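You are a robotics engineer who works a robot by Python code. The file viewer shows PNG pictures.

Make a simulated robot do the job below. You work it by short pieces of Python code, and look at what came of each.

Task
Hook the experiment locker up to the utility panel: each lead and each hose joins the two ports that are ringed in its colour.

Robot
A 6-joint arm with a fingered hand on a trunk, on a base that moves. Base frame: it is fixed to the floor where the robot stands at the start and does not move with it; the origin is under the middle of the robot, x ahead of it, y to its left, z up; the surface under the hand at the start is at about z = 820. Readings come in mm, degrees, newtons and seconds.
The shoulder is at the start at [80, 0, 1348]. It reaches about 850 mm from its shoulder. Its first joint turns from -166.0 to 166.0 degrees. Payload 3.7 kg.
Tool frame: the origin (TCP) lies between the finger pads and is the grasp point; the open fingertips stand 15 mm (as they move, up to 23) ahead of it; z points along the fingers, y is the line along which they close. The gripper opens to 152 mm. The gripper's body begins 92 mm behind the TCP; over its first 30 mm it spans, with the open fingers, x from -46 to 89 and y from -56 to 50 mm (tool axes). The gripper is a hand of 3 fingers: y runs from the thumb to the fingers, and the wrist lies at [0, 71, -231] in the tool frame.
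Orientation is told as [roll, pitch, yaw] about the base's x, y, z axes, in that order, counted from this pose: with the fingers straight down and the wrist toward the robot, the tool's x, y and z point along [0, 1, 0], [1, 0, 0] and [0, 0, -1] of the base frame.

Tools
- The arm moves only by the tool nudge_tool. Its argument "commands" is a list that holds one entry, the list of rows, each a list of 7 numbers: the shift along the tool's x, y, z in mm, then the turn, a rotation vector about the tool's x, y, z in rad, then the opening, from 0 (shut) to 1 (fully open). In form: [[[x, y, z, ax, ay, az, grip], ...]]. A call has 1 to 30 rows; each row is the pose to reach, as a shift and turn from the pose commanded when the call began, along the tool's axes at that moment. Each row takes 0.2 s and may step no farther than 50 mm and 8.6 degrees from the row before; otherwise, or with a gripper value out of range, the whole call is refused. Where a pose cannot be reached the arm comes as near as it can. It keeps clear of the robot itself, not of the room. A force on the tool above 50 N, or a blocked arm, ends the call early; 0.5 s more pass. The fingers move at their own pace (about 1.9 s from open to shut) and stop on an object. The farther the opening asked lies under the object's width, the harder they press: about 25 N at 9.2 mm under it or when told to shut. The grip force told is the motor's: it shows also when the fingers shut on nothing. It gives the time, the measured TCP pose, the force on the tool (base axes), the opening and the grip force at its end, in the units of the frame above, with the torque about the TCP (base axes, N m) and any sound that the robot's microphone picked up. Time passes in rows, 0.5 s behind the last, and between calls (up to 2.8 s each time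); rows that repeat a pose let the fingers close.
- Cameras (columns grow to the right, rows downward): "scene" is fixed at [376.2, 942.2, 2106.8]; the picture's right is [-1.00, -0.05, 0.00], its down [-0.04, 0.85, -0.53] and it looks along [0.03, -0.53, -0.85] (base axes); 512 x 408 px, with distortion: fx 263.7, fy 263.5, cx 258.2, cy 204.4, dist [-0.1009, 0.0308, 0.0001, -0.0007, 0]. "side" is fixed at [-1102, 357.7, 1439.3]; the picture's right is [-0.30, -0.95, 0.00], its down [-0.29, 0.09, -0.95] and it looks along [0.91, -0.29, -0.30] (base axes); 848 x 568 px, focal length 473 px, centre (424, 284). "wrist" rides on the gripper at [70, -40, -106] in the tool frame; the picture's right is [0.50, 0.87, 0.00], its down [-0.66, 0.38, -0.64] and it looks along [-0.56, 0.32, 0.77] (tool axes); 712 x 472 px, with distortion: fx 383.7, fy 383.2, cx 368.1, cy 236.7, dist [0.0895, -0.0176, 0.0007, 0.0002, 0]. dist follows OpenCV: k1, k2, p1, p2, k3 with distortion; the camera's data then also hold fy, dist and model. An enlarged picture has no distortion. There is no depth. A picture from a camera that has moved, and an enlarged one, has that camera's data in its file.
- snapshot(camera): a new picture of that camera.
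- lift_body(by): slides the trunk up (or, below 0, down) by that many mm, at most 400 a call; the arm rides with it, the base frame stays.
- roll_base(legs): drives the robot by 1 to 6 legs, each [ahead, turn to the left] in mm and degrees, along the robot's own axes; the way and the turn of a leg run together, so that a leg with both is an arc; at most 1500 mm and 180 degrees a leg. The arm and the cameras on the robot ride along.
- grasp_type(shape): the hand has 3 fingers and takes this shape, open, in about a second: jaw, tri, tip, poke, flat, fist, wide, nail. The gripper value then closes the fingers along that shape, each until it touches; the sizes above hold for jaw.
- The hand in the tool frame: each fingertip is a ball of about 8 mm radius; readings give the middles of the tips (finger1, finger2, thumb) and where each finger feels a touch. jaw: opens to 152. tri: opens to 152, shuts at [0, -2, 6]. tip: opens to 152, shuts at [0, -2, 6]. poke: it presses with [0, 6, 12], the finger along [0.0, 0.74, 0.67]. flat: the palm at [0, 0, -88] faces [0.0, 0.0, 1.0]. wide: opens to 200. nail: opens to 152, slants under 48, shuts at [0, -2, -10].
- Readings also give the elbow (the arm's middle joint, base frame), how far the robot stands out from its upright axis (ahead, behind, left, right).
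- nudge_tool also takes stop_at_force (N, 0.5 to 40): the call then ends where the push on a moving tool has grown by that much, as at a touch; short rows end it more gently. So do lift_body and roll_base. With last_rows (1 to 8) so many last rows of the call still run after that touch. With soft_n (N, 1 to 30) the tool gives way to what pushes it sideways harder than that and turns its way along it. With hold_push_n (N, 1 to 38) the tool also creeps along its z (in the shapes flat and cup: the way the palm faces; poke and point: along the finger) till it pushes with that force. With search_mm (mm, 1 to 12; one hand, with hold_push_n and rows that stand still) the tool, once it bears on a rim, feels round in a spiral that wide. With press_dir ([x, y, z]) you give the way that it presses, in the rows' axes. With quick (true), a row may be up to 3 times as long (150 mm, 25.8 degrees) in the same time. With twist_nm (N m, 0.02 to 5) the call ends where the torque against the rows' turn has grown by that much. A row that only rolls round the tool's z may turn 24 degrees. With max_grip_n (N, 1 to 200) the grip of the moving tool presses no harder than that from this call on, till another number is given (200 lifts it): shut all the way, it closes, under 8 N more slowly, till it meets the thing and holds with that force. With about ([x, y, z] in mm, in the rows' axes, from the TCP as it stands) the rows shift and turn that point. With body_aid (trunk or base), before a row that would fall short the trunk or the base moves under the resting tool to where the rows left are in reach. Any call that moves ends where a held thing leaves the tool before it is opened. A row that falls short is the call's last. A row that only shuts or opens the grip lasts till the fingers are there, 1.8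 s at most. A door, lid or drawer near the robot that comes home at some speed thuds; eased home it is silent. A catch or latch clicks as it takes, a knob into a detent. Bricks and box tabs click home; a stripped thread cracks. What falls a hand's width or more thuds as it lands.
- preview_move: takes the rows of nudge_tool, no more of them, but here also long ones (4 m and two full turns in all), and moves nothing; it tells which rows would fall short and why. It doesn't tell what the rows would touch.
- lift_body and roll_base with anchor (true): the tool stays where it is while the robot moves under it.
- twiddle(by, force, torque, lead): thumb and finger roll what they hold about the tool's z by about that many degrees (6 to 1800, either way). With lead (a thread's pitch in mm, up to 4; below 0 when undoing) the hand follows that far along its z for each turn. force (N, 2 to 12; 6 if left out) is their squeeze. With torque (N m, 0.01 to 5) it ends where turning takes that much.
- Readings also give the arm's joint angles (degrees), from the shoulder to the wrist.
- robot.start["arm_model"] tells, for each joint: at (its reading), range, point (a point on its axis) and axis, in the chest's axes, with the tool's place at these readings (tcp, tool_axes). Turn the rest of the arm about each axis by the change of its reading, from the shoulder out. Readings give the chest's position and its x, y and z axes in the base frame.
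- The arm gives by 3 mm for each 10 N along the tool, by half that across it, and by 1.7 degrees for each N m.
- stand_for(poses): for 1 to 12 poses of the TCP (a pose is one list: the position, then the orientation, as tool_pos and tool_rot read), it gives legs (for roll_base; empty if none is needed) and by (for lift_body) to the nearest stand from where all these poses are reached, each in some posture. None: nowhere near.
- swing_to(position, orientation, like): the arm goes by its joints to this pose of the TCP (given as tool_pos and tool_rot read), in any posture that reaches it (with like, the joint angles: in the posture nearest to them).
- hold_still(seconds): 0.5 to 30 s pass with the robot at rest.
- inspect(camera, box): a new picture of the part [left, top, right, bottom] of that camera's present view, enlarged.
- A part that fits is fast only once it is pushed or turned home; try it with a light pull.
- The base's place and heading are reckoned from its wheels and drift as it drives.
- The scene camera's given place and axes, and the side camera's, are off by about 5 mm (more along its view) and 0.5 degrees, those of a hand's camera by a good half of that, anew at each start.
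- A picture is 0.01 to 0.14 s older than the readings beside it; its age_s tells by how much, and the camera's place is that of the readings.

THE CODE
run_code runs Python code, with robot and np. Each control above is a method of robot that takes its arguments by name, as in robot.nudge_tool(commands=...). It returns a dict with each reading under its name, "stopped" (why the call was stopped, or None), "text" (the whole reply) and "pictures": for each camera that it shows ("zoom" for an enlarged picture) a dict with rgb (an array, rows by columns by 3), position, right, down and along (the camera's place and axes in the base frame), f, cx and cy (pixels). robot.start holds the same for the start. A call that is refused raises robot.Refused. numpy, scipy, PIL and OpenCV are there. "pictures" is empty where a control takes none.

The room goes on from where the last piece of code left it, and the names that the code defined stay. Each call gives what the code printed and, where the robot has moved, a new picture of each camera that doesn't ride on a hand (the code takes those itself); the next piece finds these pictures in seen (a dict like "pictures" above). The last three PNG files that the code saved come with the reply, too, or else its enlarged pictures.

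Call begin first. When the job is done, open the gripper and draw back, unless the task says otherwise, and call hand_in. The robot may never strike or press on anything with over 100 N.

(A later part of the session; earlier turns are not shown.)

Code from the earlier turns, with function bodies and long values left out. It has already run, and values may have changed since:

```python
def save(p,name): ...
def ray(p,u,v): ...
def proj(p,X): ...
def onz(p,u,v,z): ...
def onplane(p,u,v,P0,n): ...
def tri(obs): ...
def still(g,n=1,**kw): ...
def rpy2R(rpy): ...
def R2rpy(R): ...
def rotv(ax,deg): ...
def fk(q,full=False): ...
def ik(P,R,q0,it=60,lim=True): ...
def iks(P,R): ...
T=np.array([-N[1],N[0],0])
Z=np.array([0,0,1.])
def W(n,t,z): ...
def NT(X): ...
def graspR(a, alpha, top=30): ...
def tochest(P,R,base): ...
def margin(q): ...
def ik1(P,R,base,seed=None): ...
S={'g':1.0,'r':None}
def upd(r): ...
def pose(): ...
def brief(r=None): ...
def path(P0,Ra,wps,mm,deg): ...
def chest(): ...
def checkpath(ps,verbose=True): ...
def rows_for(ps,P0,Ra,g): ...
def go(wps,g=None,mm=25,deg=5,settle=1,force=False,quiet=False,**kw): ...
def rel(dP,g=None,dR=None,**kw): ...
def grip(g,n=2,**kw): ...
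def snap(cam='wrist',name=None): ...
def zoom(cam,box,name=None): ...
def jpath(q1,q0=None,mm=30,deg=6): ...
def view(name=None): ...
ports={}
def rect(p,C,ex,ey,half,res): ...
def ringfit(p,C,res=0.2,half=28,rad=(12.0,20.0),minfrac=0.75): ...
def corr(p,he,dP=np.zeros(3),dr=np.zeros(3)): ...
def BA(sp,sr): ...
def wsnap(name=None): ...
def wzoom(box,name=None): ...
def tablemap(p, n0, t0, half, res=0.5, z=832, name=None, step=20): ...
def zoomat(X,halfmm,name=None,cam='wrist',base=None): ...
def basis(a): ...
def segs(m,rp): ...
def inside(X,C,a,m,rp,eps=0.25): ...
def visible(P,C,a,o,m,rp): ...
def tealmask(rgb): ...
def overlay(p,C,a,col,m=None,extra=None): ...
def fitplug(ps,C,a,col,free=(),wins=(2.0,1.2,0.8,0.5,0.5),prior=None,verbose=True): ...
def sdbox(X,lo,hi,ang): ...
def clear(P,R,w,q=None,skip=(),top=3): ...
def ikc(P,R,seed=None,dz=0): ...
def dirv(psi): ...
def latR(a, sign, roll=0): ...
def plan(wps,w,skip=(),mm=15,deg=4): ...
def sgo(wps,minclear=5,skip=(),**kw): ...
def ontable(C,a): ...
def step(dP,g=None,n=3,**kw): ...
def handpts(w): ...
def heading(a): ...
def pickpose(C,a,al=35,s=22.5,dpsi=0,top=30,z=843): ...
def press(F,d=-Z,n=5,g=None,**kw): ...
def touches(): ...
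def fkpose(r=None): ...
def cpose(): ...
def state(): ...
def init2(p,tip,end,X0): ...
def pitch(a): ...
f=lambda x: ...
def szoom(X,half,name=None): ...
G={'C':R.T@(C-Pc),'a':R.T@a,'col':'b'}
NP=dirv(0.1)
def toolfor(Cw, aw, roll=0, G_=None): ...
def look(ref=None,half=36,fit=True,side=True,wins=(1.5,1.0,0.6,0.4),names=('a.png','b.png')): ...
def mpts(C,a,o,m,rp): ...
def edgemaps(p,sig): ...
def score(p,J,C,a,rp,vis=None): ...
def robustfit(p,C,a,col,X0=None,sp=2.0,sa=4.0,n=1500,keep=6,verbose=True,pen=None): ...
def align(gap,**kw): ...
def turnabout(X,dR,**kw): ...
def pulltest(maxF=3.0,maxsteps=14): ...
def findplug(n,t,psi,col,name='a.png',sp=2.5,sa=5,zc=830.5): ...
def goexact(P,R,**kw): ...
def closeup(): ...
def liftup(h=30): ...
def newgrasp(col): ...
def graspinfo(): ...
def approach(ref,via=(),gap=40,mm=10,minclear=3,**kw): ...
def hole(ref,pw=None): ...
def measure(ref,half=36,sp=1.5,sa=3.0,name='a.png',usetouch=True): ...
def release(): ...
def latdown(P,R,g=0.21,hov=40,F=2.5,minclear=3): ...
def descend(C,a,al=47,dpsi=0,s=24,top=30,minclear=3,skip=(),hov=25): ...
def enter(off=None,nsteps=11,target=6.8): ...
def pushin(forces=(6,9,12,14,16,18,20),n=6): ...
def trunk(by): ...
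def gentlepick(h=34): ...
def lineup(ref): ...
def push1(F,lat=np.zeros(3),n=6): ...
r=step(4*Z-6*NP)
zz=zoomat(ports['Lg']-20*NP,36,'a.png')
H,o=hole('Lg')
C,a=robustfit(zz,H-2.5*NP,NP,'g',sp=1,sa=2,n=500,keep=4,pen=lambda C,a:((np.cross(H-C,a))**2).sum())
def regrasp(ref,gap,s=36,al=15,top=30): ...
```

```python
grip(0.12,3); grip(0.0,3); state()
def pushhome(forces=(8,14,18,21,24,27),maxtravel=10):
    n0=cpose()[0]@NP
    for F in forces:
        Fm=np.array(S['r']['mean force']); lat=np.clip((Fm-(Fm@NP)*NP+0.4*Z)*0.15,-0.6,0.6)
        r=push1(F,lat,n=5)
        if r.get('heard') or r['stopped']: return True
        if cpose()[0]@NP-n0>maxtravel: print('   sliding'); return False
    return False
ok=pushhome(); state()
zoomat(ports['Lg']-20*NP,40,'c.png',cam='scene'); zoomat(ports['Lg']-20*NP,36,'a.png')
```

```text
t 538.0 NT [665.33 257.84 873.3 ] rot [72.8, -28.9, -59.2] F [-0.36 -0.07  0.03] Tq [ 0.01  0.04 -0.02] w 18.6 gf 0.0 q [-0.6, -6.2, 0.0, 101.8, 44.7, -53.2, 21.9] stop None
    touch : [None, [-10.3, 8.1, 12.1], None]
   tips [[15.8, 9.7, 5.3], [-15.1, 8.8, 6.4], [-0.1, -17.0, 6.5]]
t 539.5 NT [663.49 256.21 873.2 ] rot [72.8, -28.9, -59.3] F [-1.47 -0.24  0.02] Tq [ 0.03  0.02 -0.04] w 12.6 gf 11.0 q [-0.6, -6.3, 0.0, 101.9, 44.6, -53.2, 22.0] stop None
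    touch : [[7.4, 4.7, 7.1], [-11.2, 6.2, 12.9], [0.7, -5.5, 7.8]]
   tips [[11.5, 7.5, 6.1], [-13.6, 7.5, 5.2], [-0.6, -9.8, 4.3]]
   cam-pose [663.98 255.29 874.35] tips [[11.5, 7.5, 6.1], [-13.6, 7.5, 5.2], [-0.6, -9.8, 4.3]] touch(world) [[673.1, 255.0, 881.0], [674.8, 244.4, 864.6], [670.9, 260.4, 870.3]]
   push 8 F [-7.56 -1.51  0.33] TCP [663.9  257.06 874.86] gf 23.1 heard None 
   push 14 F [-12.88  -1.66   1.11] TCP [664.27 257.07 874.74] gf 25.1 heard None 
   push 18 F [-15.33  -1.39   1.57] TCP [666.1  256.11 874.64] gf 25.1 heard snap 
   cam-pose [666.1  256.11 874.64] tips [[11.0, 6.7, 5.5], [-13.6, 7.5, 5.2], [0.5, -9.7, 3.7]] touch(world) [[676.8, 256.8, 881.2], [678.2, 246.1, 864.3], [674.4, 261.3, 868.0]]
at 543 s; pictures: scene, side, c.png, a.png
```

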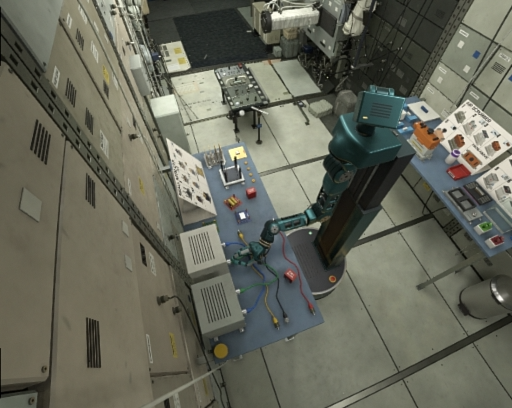

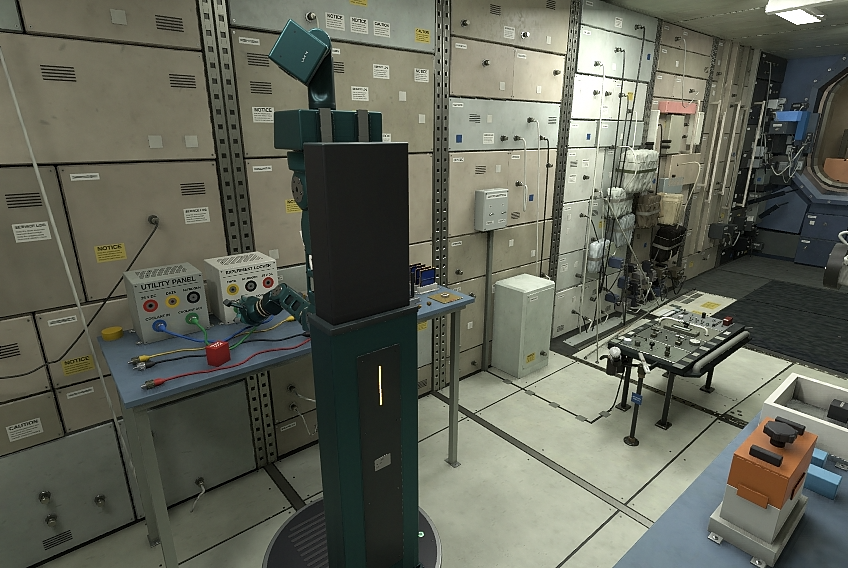

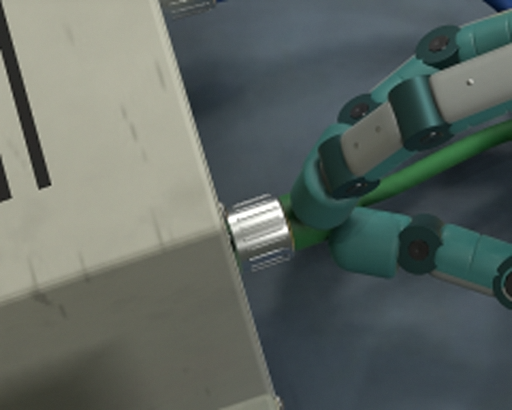

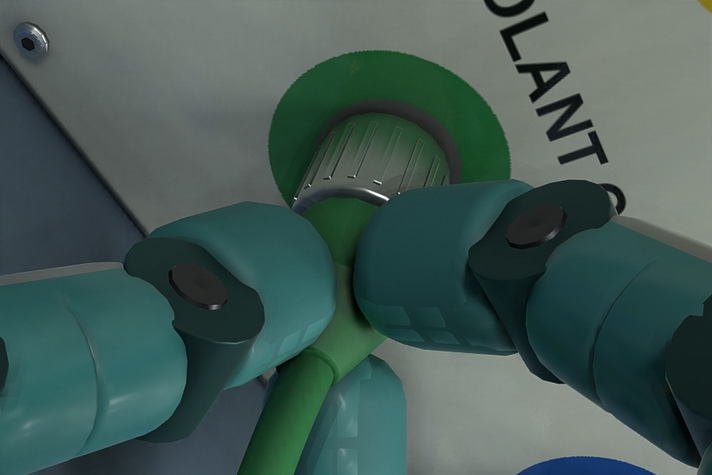

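```python
pulltest(maxF=2.0,maxsteps=9)
def release2():
    r=step(0.5*NP,g=0.12); r=step(0*NP,g=0.24); brief()
    r=rel(-3*NP+22*Z,mm=4,settle=1,stop_at_force=6)
    if r['stopped']: raise RuntimeError('touched on the way out')
    rel(-20*NP+40*Z,mm=8,settle=1)
release2(); grip(0.5)
zoomat(ports['Lg']-20*NP,40,'c.png',cam='scene')
sgo([(W(600,400,975),graspR(dirv(25),40,25))]); trunk(50)
sgo([(W(535,560,930),graspR(dirv(70),45,20)),(W(530,570,895),graspR(dirv(82),47,20))],settle=2)
p=wsnap('a.png'); tablemap(p,540,560,(110,90),0.25,z=830,name='b.png');
```

```text
pull: F [-12.37  -0.89   1.24] n 665.8  
   pull: F [-7.03 -0.82  0.21] n 665.8  
   pull: F [-2.67 -0.07  0.13] n 667.3  
   pull: F [-0.93 -0.43  0.52] n 667.2  
   pull: F [ 1.49 -0.63  1.11] n 667.3  
   pull: F [ 4.74 -0.18  1.47] n 665.1  
t 551.0 NT [662.87 254.95 875.3 ] rot [72.6, -28.7, -59.4] F [0.05 0.1  0.25] Tq [ 0.01 -0.03  0.02] w 34.8 gf 0.0 q [-0.4, -6.2, 0.0, 102.2, 44.5, -53.6, 22.5] stop None
t 552.9 NT [661.43 256.18 897.8 ] rot [72.7, -28.7, -59.5] F [ 0.24 -0.74 -0.2 ] Tq [ 0.01 -0.    0.02] w 34.8 gf 0.1 q [-0.5, -6.7, 0.0, 107.3, 42.3, -56.9, 26.4] stop None
t 554.6 NT [642.97 255.33 936.6 ] rot [72.7, -28.6, -59.4] F [-0.28  0.65 -0.6 ] Tq [ 0.01  0.02 -0.01] w 34.8 gf 0.1 q [-0.3, -9.2, 0.0, 118.4, 39.2, -63.6, 32.8] stop None
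t 555.8 NT [642.87 255.37 936.6 ] rot [72.7, -28.7, -59.4] F [-0.22  0.08 -0.21] Tq [-0.    0.02  0.  ] w 74.4 gf 0.1 q [-0.3, -9.2, 0.0, 118.4, 39.2, -63.6, 32.8] stop None
   tips [[40.0, 23.7, 6.9], [-40.3, 23.0, 6.0], [0.1, -45.9, 6.6]]
path: rows 11 margin 8.8 err 0.0 end q [ -16.   10.    0.  125.   42. -106.   62.]
  clearance [(43.9, 'L', 'f12', 0), (57.3, 'U', 'f12', 6), (86.8, 'table', 'f22', 0), (112.1, 'cube', 'th0', 7)]
t 557.8 NT [597.23 400.54 974.6 ] rot [46.7, -18.9, -26.1] F [-1.35  0.65 -1.3 ] Tq [0.01 0.02 0.  ] w 74.5 gf 0.1 q [-16.2, 9.7, 0.0, 124.5, 41.8, -105.9, 61.2] stop None
t 559.2 NT [597.53 400.2  974.2 ] rot [46.9, -19.0, -26.2] F [-0.02 -0.85 -0.7 ] Tq [-0.01 -0.01  0.01] w 74.5 gf 0.0 q [-16.2, 5.2, 0.0, 118.0, 40.3, -97.5, 53.8] stop None
   chest [28.0, 223.9, 1370.3]
path: rows 16 margin 4.6 err 0.0 end q [ -31.   27.    0.   72.   45. -110.   15.]
  clearance [(42.8, 'table', 'f22', 15), (75.5, 'U', 'f12', 0), (84.4, 'cube', 'th0', 15)]
t 562.2 NT [531.51 569.68 896.6 ] rot [41.5, -13.6, 28.7] F [0.12 0.32 0.22] Tq [-0.01 -0.02  0.01] w 74.5 gf 0.0 q [-31.2, 26.5, 0.0, 71.4, 44.7, -109.9, 15.0] stop None
at 562 s; pictures: scene, side, c.png, a.png, b.png
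```

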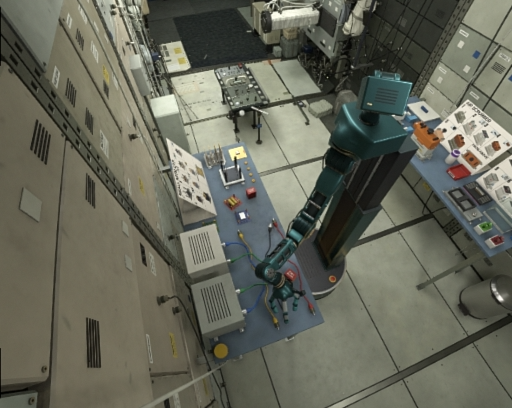

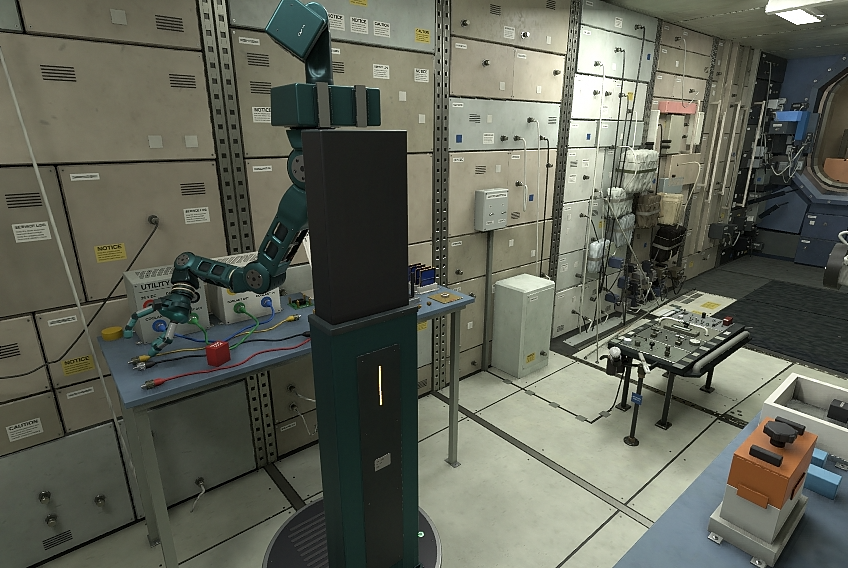

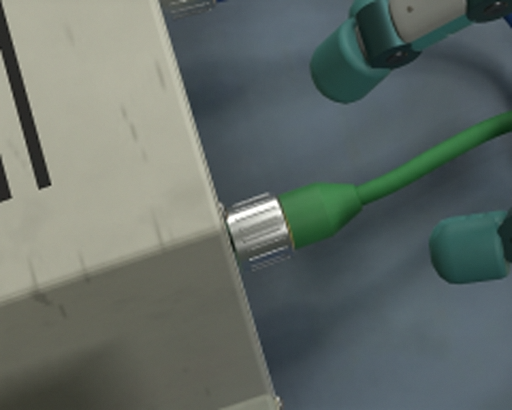

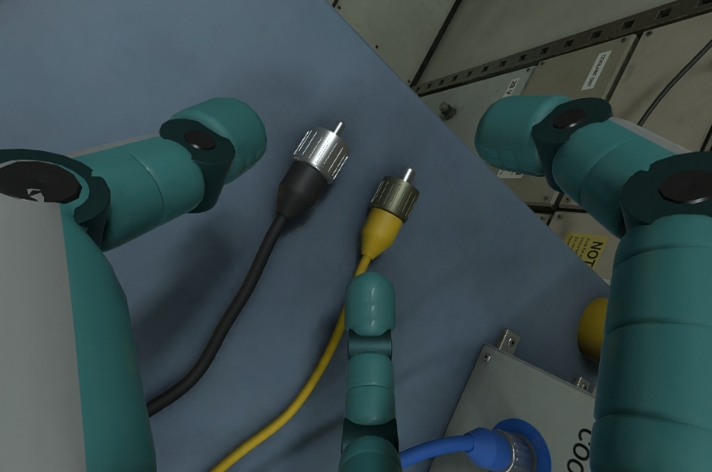

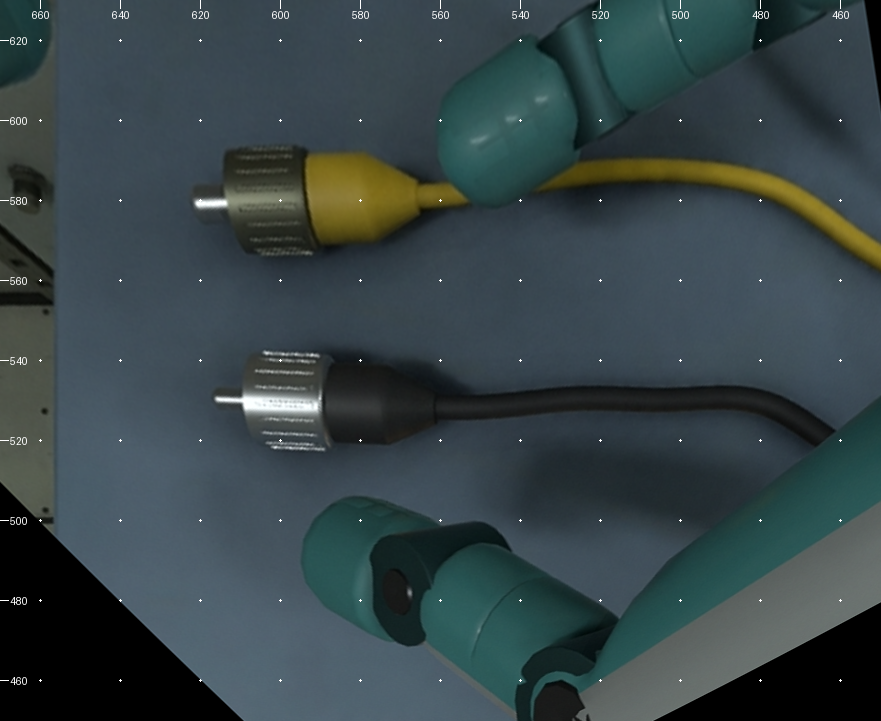

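```python
C,a,zz=findplug(530,605.5,88,'k')
descend(C,a,dpsi=-3,s=24.5); wsnap('b.png')
```

```text
plug k [530.36 605.39 830.19] heading 87.0 pitch -1.0
t 563.8 NT [531.77 569.79 896.4 ] rot [41.5, -13.6, 28.6] F [0.21 0.   0.03] Tq [0.   0.01 0.01] w 29.1 gf 0.1 q [-31.2, 26.5, 0.0, 71.5, 44.7, -109.9, 15.1] stop None
   tips [[18.9, 11.0, 6.9], [-19.4, 10.6, 6.3], [-0.3, -22.8, 6.3]]
path: rows 5 margin 5.6 err 0.0 end q [ -34.   30.    0.   57.   36. -102.   -1.]
  clearance [(63.5, 'cube', 'palm', 4), (89.1, 'U', 'wrist', 4), (143.0, 'L', 'wrist', 0)]
t 566.8 NT [530.58 581.27 848.7 ] rot [38.9, -19.8, 39.0] F [-0.23  0.58 -0.79] Tq [0.02 0.01 0.  ] w 29.7 gf 0.0 q [-33.5, 30.2, 0.0, 56.1, 35.8, -102.1, -2.1] stop None
t 568.9 NT [529.41 580.77 843.  ] rot [39.2, -19.6, 39.0] F [-1.02 -0.17  2.51] Tq [0.   0.11 0.  ] w 28.6 gf 0.1 q [-33.4, 30.7, 0.0, 54.0, 35.8, -100.9, -3.1] stop None
    touch : [None, None, [-5.0, -25.4, 16.5]]
t 569.8 NT [529.37 580.68 843.1 ] rot [39.2, -19.6, 39.0] F [-1.25 -0.49  4.75] Tq [-0.03  0.12  0.03] w 28.3 gf 0.1 q [-33.4, 30.6, 0.0, 54.0, 35.8, -100.9, -3.1] stop None
    touch : [None, None, [-4.7, -25.5, 16.0]]
   cam-pose [529.12 580.16 842.17] tips [[20.7, 11.1, 5.6], [-19.4, 11.1, 6.6], [0.3, -22.9, 6.9]] touch(world) [None, None, [509.2, 580.8, 819.1]]
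at 570 s; pictures: scene, side, a.png, b.png
```

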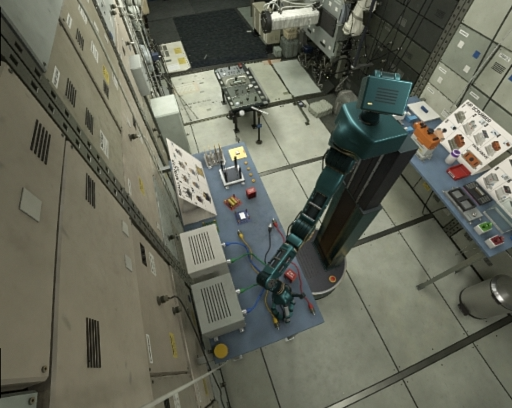

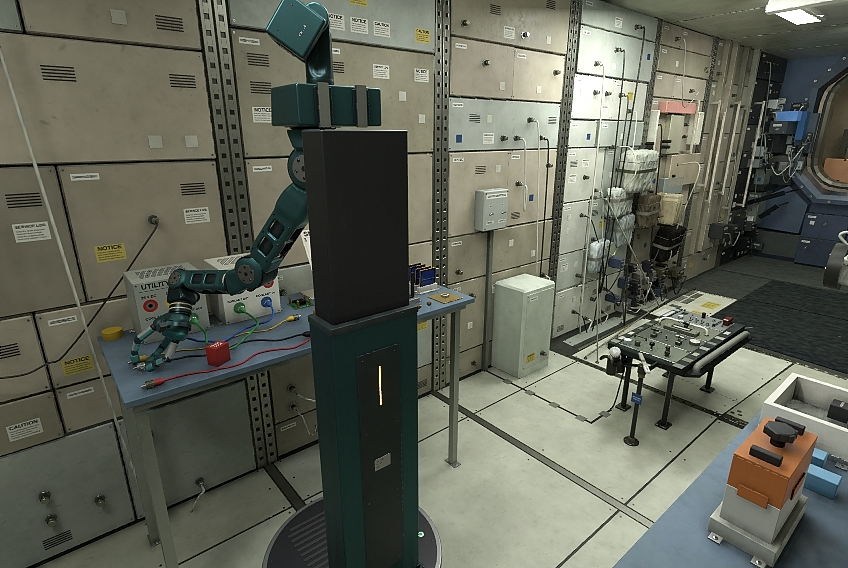

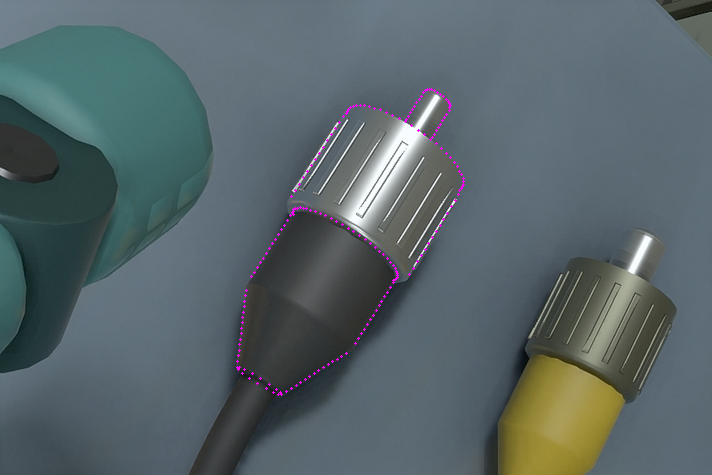

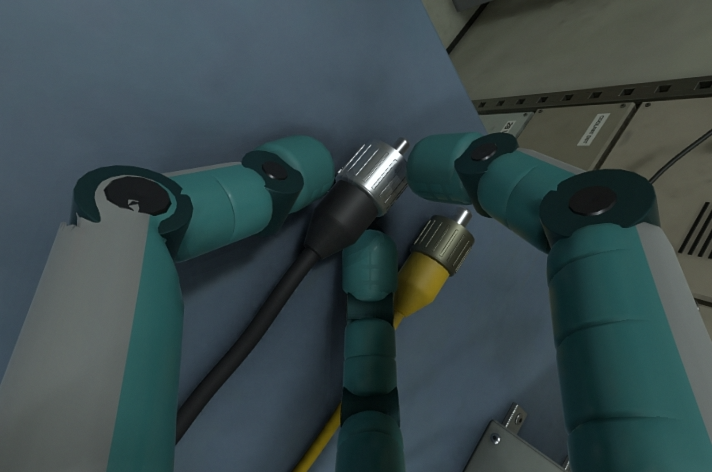

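```python
def gentlepick(h=34,gs=(0.125,0.095)):
    grip(0.178,3); press(4,n=4); state()
    grip(0.157,3); state()
    if S['r']['grip_force']<1.5: press(4,n=3); grip(0.136,3); state()
    r=rel([0,0,10],mm=2,settle=2); state()
    if r['stopped']: return False
    for g in gs:
        if S['g']-g>0.021: grip(g,3)
    r=rel([0,0,h-10],mm=4,settle=3); state()
    return not r['stopped']
if gentlepick(gs=(0.112,)): newgrasp('k'); graspinfo()
```

```text
t 570.7 NT [529.39 580.45 842.5 ] rot [39.1, -19.6, 39.1] F [-1.41 -0.76  3.88] Tq [-0.03  0.07 -0.03] w 26.9 gf 0.0 q [-33.4, 30.6, 0.0, 54.2, 35.8, -101.0, -3.1] stop None
    touch : [None, None, [-4.9, -21.9, 15.1]]
   tips [[18.9, 11.2, 6.1], [-18.7, 10.5, 5.2], [0.6, -21.8, 6.1]]
t 571.7 NT [528.72 579.86 841.2 ] rot [39.3, -19.7, 39.1] F [-1.14  0.21  4.  ] Tq [0.02 0.09 0.03] w 26.0 gf 0.0 q [-33.4, 30.5, 0.0, 54.1, 35.8, -100.9, -3.1] stop None
    touch : [None, [-15.5, 4.7, 7.7], [-5.2, -22.0, 15.4]]
   cam-pose [528.88 582.28 841.63] tips [[18.9, 11.2, 6.1], [-18.7, 10.5, 5.2], [-0.5, -20.6, 6.5]] touch(world) [None, [540.3, 578.3, 828.4], [512.3, 583.2, 819.9]]
t 573.0 NT [528.58 581.11 841.2 ] rot [39.1, -19.7, 39.0] F [-0.88 -0.58  3.13] Tq [ 0.02  0.05 -0.01] w 25.4 gf 3.2 q [-33.4, 30.6, 0.0, 53.9, 35.7, -100.7, -3.2] stop None
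    touch : [None, [-14.7, 5.3, 6.7], [-4.2, -16.3, 9.1]]
   tips [[14.8, 8.6, 4.7], [-17.8, 11.1, 5.8], [0.4, -19.9, 6.5]]
   cam-pose [529.8  581.34 841.39] tips [[14.8, 8.6, 4.7], [-17.8, 11.1, 5.8], [0.4, -19.9, 6.5]] touch(world) [None, [541.3, 577.4, 829.6], [517.5, 580.2, 826.8]]
t 574.7 NT [530.82 580.52 851.2 ] rot [39.0, -19.7, 39.0] F [-0.07  0.22 -0.31] Tq [0.   0.05 0.  ] w 24.2 gf 1.4 q [-33.5, 30.1, 0.0, 56.9, 35.9, -102.7, -1.7] stop None
    touch : [None, [-15.1, 4.6, 5.6], [-3.2, -13.6, 5.9]]
   cam-pose [529.2  582.16 850.67] tips [[17.3, 10.0, 5.0], [-18.9, 10.6, 6.8], [0.4, -19.9, 6.5]] touch(world) [None, [540.2, 576.9, 839.2], [518.7, 580.2, 839.9]]
t 576.0 NT [530.91 580.49 851.2 ] rot [39.0, -19.7, 39.0] F [-0.16 -0.21 -0.17] Tq [ 0.01 -0.01  0.01] w 21.7 gf 9.6 q [-33.4, 30.1, 0.0, 56.8, 35.9, -102.6, -1.7] stop None
    touch : [[3.8, 6.2, 11.3], [-14.3, 4.3, 6.1], [-4.0, -13.9, 7.0]]
   tips [[9.1, 4.6, 1.9], [-17.5, 9.1, 5.4], [0.3, -17.9, 6.2]]
t 578.3 NT [530.98 579.59 874.6 ] rot [39.0, -19.7, 39.0] F [-0.05 -0.02 -0.46] Tq [0.06 0.01 0.  ] w 22.5 gf 10.4 q [-33.4, 29.3, 0.0, 63.6, 36.9, -107.5, 1.9] stop None
    touch : [[6.8, 5.9, 10.9], [-13.4, 4.5, 5.1], [-2.9, -14.3, 5.2]]
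   cam-pose [529.29 581.04 874.67] tips [[9.7, 5.9, 2.8], [-17.5, 9.1, 5.4], [0.3, -17.9, 6.2]] touch(world) [[532.4, 594.7, 872.7], [539.4, 576.6, 864.5], [518.0, 578.7, 864.3]]
   in hand [ 6.31  4.22 27.86] [0.54 0.29 0.79] changed [-0.19  0.42  1.86] 2.6 deg heading 85.0 pitch -9.1
   in hand [ 6.37  4.21 27.78] [0.54 0.29 0.79] changed [ 0.06 -0.02 -0.09] 0.1 deg heading 85.1 pitch -9.0
   alpha 38.1 contacts (s,up,side) [[12.6, 11.4, -0.9], [28.5, 0.7, -9.7], [28.2, 0.2, 11.9]] TCP [26.6 11.1  1. ]
at 578 s; pictures: scene, side, a.png
```

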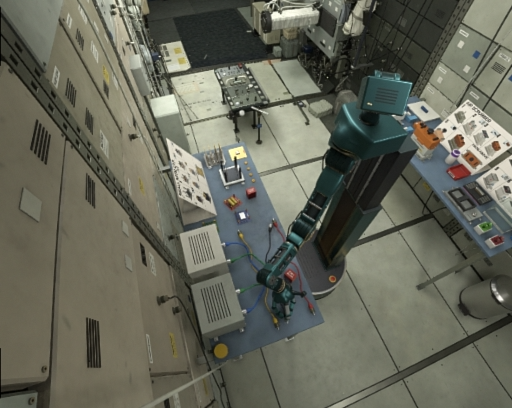

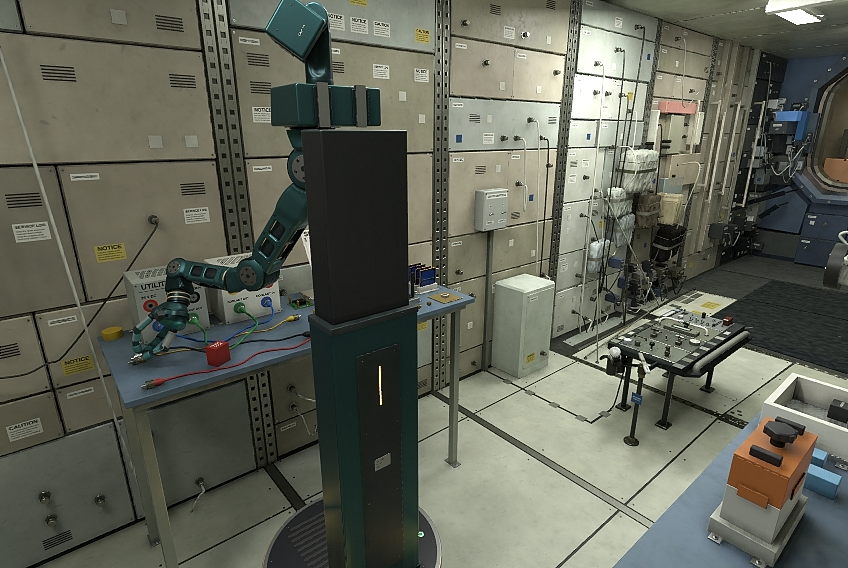

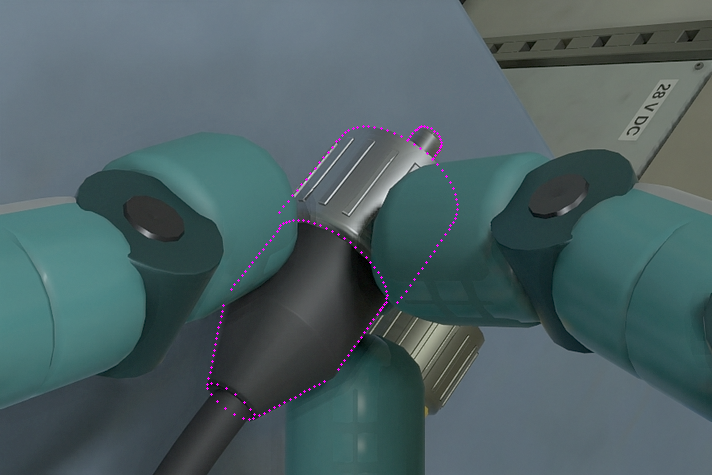

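```python
grip(0.088,3); measure(None,sp=2,sa=4); graspinfo()
v1=toolfor(W(560,590,895),dirv(80)); v2=toolfor(W(625,520,945),dirv(50)); v3=toolfor(W(670,430,950),dirv(15))
sgo([v1,v2,v3],mm=10,deg=3,settle=2); state()
zoom('scene',[220,200,340,350],'b.png'); zoom('side',[100,255,310,395],'c.png'); measure(None)
```

```text
t 579.4 NT [530.98 579.59 874.6 ] rot [39.0, -19.7, 39.0] F [ 0.21  0.01 -0.36] Tq [-0.01 -0.01  0.  ] w 21.8 gf 16.4 q [-33.4, 29.3, 0.0, 63.6, 36.9, -107.5, 1.9] stop None
    touch : [[4.4, 5.2, 11.1], [-12.6, 6.3, 5.9], [-3.0, -13.7, 6.7]]
   tips [[7.8, 4.7, 2.4], [-16.1, 9.5, 5.5], [0.0, -17.8, 5.3]]
   in hand [ 4.15  3.24 29.11] [0.46 0.26 0.85] changed [-2.22 -0.97  1.33] 6.2 deg heading 84.5 pitch -15.1
   alpha 31.9 contacts (s,up,side) [[14.7, 10.5, -1.5], [26.6, 1.3, -10.9], [26.7, -0.6, 11.2]] TCP [27.5 11.   0.9]
path: rows 21 margin 7.6 err 0.0 end q [-24.   6.   0. 110.  30. -78.  54.]
  clearance [(40.7, 'U', 'f12', 20), (41.9, 'table', 'f22', 0), (81.5, 'cube', 'palm', 0), (97.4, 'L', 'f21', 20)]
t 585.9 NT [642.24 425.17 960.7 ] rot [54.3, -25.1, -36.3] F [ 0.12  0.11 -0.3 ] Tq [ 0.01 -0.03  0.  ] w 22.3 gf 16.9 q [-23.7, 5.9, 0.0, 109.1, 29.8, -77.6, 53.4] stop None
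    touch : [[4.5, 4.7, 10.5], [-13.1, 4.7, 5.0], [-3.9, -14.2, 6.8]]
   cam-pose [642.46 425.   961.08] tips [[8.6, 4.9, 2.5], [-16.0, 8.9, 4.7], [0.5, -17.3, 4.8]] touch(world) [[654.7, 426.4, 960.8], [644.7, 414.6, 950.8], [640.1, 435.1, 948.6]]
   in hand [ 3.75  3.74 28.8 ] [0.45 0.27 0.85] changed [-0.4   0.5  -0.31] 0.7 deg heading 14.3 pitch -0.2
at 586 s; pictures: scene, side, b.png, c.png, a.png
```

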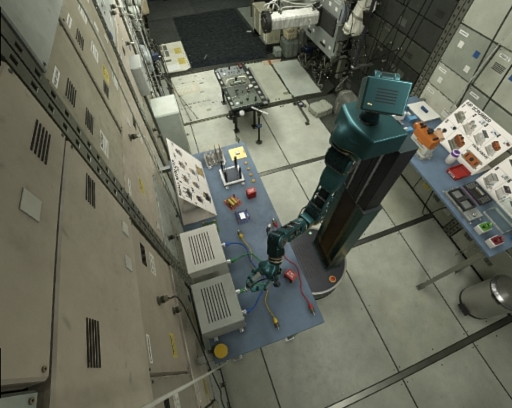

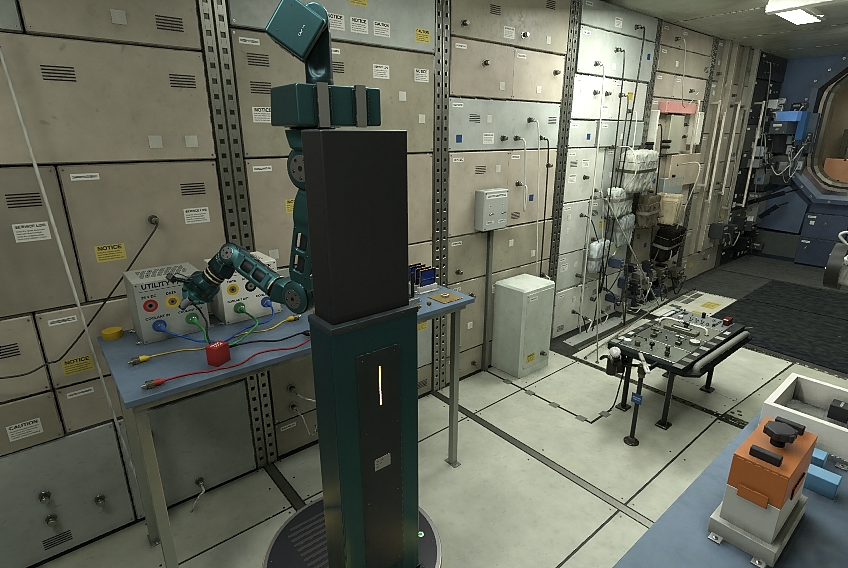

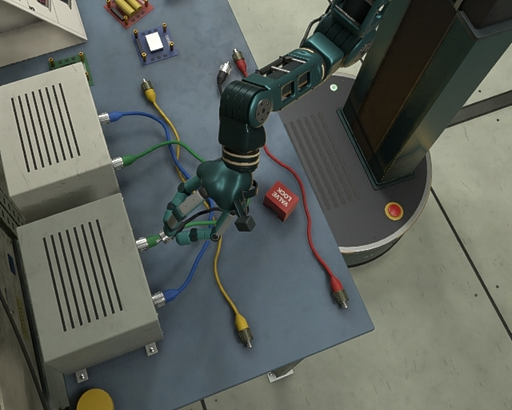

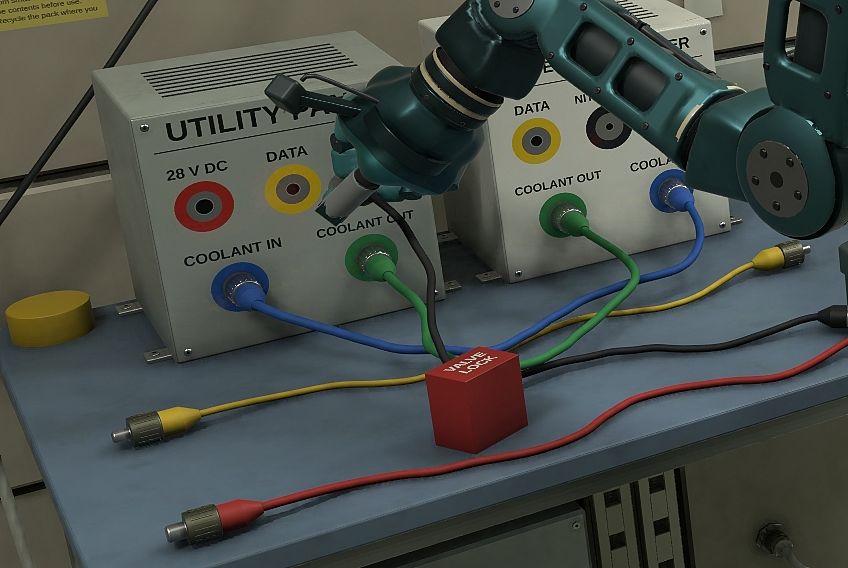

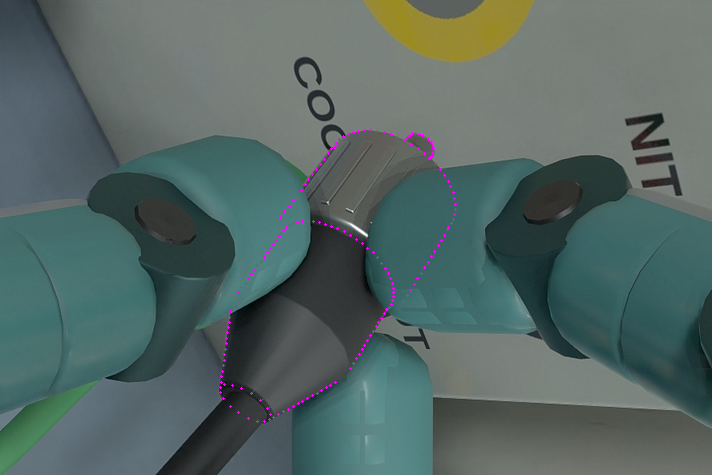

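```python
print(S); print(G)
brief(state()) if False else None
try:
    r=state()
except Exception as e:
    print('err',e)
import inspect as _i
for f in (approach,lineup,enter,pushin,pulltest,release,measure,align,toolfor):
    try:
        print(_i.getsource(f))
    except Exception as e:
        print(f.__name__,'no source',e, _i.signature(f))
```

```text
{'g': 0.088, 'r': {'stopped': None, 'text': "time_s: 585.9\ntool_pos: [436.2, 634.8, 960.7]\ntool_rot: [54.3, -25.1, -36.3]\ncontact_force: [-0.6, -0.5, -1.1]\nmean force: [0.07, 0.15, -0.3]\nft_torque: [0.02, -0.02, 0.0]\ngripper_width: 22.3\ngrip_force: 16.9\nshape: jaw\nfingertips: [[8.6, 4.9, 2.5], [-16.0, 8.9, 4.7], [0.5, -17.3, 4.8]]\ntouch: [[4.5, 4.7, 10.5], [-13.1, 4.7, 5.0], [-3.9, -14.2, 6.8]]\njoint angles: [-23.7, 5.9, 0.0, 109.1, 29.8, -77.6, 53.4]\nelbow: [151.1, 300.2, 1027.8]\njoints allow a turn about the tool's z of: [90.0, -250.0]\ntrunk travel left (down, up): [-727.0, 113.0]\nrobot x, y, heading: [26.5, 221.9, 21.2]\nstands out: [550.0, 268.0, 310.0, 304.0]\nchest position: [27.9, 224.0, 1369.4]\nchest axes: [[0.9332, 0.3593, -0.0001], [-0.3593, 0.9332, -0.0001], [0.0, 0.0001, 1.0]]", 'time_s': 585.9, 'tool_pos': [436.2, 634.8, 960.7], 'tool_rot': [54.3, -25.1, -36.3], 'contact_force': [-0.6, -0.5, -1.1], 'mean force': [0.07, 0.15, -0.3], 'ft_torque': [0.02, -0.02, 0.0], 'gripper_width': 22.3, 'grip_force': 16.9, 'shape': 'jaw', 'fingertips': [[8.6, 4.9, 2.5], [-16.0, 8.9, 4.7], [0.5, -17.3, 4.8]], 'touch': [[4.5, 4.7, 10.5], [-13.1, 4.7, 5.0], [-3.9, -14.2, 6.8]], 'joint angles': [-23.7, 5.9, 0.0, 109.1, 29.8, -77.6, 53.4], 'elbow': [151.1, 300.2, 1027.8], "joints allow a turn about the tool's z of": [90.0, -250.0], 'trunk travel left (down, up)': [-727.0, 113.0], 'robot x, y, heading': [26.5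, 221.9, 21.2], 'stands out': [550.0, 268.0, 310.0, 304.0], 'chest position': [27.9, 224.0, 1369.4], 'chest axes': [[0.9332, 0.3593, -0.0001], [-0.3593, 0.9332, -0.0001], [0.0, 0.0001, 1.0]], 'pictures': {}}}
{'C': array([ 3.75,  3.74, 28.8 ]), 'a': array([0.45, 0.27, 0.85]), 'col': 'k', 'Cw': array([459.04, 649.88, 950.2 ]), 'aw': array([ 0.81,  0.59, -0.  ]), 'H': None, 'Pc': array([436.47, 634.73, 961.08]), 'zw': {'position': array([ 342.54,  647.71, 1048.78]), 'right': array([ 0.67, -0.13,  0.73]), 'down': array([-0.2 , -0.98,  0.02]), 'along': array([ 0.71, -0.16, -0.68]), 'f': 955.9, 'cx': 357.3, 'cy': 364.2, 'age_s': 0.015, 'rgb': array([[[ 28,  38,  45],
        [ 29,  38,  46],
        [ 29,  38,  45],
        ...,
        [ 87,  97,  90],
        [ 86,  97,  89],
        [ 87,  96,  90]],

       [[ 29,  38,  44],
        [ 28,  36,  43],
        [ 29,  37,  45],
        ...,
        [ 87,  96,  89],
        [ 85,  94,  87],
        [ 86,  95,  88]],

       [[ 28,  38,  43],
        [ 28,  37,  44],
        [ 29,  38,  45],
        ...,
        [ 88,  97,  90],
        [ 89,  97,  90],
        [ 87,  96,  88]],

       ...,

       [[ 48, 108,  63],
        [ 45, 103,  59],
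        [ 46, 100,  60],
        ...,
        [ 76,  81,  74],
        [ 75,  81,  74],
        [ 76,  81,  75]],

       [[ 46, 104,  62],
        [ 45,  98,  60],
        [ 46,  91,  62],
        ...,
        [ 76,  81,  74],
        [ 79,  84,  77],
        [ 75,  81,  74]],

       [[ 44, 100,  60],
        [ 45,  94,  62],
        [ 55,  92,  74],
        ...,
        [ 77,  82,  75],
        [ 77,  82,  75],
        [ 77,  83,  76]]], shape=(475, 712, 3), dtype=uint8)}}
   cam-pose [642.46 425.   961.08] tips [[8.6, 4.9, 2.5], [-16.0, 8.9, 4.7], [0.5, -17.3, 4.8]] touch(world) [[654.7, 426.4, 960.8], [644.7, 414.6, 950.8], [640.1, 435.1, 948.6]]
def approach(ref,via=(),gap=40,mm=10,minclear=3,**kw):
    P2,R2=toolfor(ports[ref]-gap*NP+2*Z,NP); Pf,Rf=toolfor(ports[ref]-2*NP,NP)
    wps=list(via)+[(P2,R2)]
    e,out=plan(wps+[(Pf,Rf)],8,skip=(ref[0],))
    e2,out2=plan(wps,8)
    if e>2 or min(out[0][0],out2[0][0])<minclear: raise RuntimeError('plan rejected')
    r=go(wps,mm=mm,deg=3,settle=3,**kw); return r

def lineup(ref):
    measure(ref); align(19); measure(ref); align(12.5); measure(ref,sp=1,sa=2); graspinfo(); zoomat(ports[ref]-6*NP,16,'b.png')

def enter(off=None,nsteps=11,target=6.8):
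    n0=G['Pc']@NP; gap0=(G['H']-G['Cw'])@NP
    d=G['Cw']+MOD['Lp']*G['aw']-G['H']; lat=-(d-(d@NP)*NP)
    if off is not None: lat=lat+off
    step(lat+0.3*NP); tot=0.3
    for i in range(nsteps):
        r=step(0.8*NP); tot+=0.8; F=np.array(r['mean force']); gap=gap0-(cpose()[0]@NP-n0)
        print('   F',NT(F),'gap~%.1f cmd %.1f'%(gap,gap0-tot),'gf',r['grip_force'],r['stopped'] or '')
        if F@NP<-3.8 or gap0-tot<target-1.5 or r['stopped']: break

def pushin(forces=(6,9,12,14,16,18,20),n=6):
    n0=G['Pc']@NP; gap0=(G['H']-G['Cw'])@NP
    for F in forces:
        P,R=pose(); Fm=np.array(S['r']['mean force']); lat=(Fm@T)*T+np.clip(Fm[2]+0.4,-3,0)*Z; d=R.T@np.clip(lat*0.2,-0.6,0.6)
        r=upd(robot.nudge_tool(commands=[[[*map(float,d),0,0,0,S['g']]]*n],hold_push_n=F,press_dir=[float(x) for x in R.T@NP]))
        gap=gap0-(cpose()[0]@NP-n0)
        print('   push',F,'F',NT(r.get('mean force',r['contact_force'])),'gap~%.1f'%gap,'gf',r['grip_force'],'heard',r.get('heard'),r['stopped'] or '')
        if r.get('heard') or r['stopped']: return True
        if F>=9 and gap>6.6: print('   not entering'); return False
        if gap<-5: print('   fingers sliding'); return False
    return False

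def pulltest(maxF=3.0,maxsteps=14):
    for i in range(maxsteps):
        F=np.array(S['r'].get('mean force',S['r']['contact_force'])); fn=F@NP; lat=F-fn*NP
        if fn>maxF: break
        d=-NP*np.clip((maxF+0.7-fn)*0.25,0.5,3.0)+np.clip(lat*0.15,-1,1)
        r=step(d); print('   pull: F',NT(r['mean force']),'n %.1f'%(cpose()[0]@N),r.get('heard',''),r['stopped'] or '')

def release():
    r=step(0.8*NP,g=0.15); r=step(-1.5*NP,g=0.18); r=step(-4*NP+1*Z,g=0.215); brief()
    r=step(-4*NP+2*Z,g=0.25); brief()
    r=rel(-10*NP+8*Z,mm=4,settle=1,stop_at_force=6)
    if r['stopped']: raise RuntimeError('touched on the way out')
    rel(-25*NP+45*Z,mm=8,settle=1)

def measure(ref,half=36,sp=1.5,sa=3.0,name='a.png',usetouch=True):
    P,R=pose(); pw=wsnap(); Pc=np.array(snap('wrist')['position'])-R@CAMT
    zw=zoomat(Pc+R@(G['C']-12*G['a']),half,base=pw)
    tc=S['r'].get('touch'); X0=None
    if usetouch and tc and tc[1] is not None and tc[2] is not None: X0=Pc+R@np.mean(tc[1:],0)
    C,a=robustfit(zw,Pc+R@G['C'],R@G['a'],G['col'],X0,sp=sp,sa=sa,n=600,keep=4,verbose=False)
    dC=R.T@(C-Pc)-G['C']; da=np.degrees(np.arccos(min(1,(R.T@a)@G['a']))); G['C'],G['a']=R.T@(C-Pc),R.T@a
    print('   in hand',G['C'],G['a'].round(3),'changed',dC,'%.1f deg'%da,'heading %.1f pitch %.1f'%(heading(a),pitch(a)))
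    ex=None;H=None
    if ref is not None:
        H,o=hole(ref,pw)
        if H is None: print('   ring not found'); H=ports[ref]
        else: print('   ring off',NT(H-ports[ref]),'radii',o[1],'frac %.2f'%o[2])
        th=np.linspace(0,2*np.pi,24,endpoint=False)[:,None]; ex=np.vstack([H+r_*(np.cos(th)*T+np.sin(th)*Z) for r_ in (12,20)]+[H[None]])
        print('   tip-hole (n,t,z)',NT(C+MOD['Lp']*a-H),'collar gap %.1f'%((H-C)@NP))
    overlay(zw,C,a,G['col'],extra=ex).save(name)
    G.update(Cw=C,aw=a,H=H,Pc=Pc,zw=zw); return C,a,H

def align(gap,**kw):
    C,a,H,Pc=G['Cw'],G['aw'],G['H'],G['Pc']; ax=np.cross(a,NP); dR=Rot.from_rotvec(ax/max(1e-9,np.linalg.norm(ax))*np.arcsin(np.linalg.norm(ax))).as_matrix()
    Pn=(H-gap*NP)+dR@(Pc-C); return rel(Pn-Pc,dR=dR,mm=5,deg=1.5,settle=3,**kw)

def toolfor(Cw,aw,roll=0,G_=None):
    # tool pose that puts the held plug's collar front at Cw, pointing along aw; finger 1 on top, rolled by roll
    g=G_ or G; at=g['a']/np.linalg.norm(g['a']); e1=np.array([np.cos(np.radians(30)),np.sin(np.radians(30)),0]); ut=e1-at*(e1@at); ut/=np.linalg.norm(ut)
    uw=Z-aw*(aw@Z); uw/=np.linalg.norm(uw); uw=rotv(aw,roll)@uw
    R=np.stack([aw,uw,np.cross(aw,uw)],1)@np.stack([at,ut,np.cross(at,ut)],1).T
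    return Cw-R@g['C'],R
at 586 s; pictures: none, as the robot has not moved
```

```python
approach('Uk',gap=28); lineup('Uk')
```

```text
path: rows 6 margin 37.0 err 0.0 end q [-25.   9.   0. 104.  20. -70.  66.]
  clearance [(64.2, 'L', 'f21', 5), (113.5, 'table', 'f21', 5), (123.2, 'cube', 'palm', 1)]
path: rows 4 margin 37.0 err 0.0 end q [-27.   5.   0. 110.  19. -71.  68.]
  clearance [(32.8, 'U', 'f11', 3), (81.7, 'L', 'f21', 3), (115.5, 'table', 'f21', 3)]
t 588.0 NT [654.11 396.11 955.  ] rot [54.5, -25.1, -50.5] F [-0.02 -0.12 -0.27] Tq [ 0.02  0.02 -0.01] w 21.7 gf 16.9 q [-26.4, 5.1, 0.0, 108.9, 18.8, -70.2, 67.5] stop None
    touch : [[3.9, 4.3, 10.1], [-13.5, 6.4, 5.4], [-2.8, -13.9, 4.9]]
   in hand [ 2.62  3.74 30.74] [0.44 0.27 0.85] changed [-1.13  0.    1.93] 0.6 deg heading -0.2 pitch -0.4
   ring off [-0.33  0.41  0.45] radii [12.08 20.05] frac 0.92
   tip-hole (n,t,z) [-15.46  -0.87  -0.33] collar gap 26.1
t 589.5 NT [660.26 396.1  955.  ] rot [55.2, -25.0, -50.8] F [-0.1   0.17 -0.31] Tq [ 0.01 -0.01  0.  ] w 22.4 gf 17.4 q [-25.9, 5.7, 0.0, 107.6, 19.4, -69.0, 66.5] stop None
    touch : [[4.0, 5.3, 10.0], [-12.9, 4.5, 4.3], [-3.5, -13.0, 5.1]]
   in hand [ 3.05  3.75 30.45] [0.44 0.28 0.85] changed [ 0.43  0.   -0.29] 0.3 deg heading -0.5 pitch 0.1
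   ring off [0.54 1.61 0.6 ] radii [12.   19.91] frac 0.85
   tip-hole (n,t,z) [-9.31 -0.85  0.13] collar gap 19.9
t 591.0 NT [668.14 397.99 955.9 ] rot [55.1, -25.0, -50.3] F [ 0.1   0.01 -0.42] Tq [-0.01 -0.04 -0.01] w 22.4 gf 17.5 q [-25.3, 6.8, 0.0, 106.2, 20.2, -69.0, 65.4] stop None
    touch : [[3.3, 4.7, 9.4], [-12.7, 5.4, 4.5], [-2.4, -12.8, 4.4]]
   in hand [ 3.46  3.97 30.37] [0.45 0.28 0.85] changed [ 0.41  0.23 -0.08] 0.6 deg heading 0.2 pitch 0.5
   ring off [-0.53 -0.28 -0.61] radii [12.08 20.09] frac 0.68
   tip-hole (n,t,z) [-2.29  0.84  0.65] collar gap 12.9
   alpha 31.7 contacts (s,up,side) [[17.7, 11.2, -1.1], [28.8, 2.2, -9.8], [29.3, 2.3, 11.1]] TCP [28.5 11.7  1.2]
at 591 s; pictures: scene, side, a.png, b.png
```

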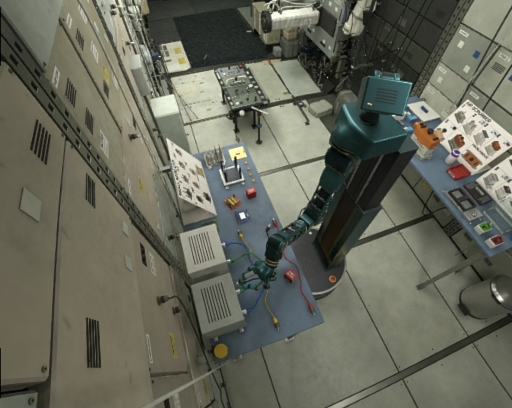

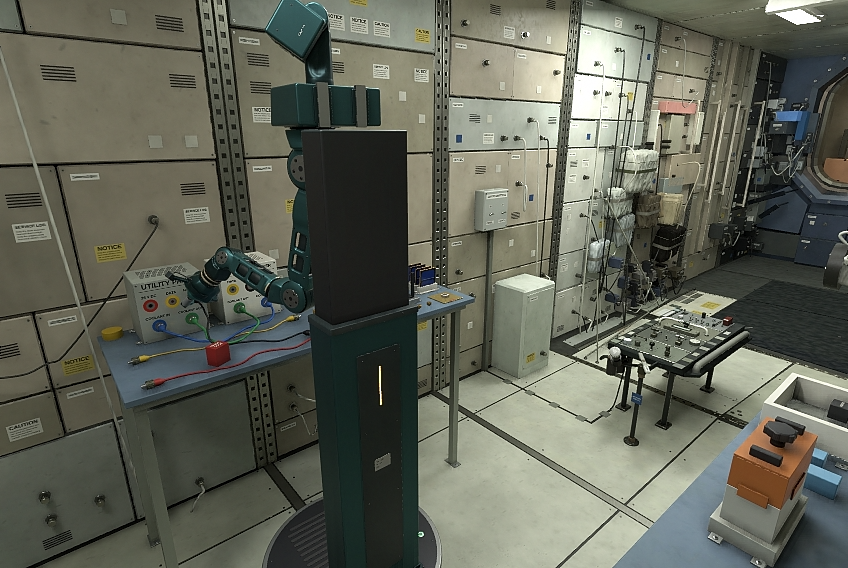

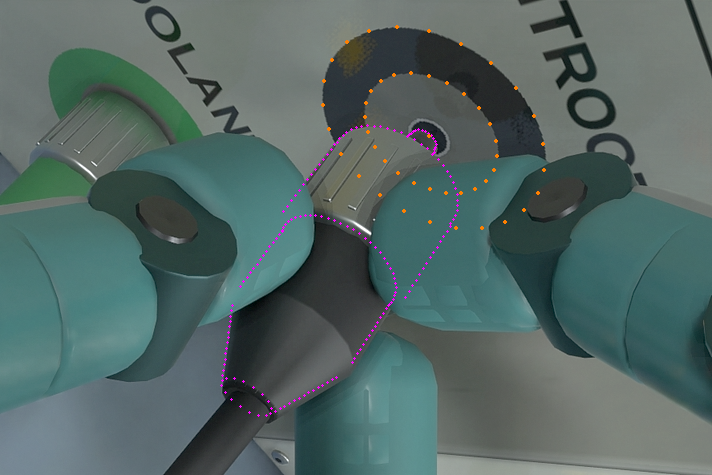

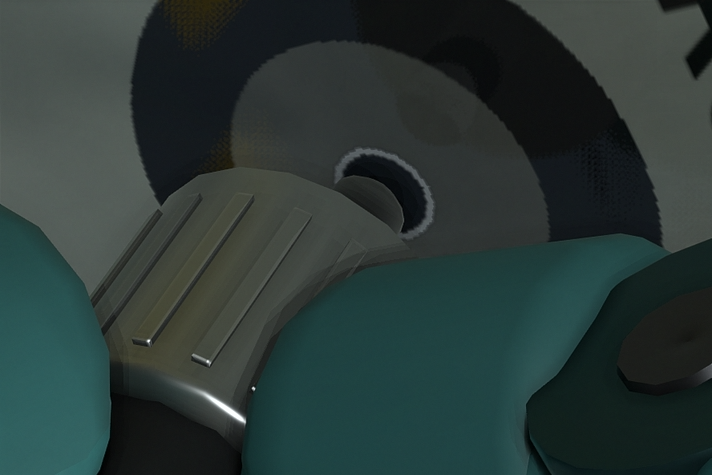

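```python
enter(off=0.2*Z); zoomat(ports['Uk']-6*NP,16,'b.png')
```

```text
F [-0.23  0.19 -0.43] gap~11.4 cmd 11.8 gf 17.0 
   F [ 0.    0.11 -0.59] gap~10.8 cmd 11.0 gf 17.0 
   F [-0.26  0.34 -0.64] gap~9.3 cmd 10.2 gf 17.0 
   F [ 0.07  0.37 -0.74] gap~9.2 cmd 9.4 gf 17.1 
   F [-0.21 -0.06 -0.08] gap~8.3 cmd 8.6 gf 17.6 
   F [-0.84  0.06 -0.91] gap~6.8 cmd 7.8 gf 17.8 
   F [-1.5  -0.66 -1.08] gap~6.8 cmd 7.0 gf 17.4 
   F [-2.07 -0.83 -1.09] gap~5.4 cmd 6.2 gf 24.2 
   F [-1.95 -0.93 -1.09] gap~4.9 cmd 5.4 gf 25.0 
   F [-2.35 -0.03 -0.66] gap~4.3 cmd 4.6 gf 25.2
at 603 s; pictures: scene, side, b.png
```

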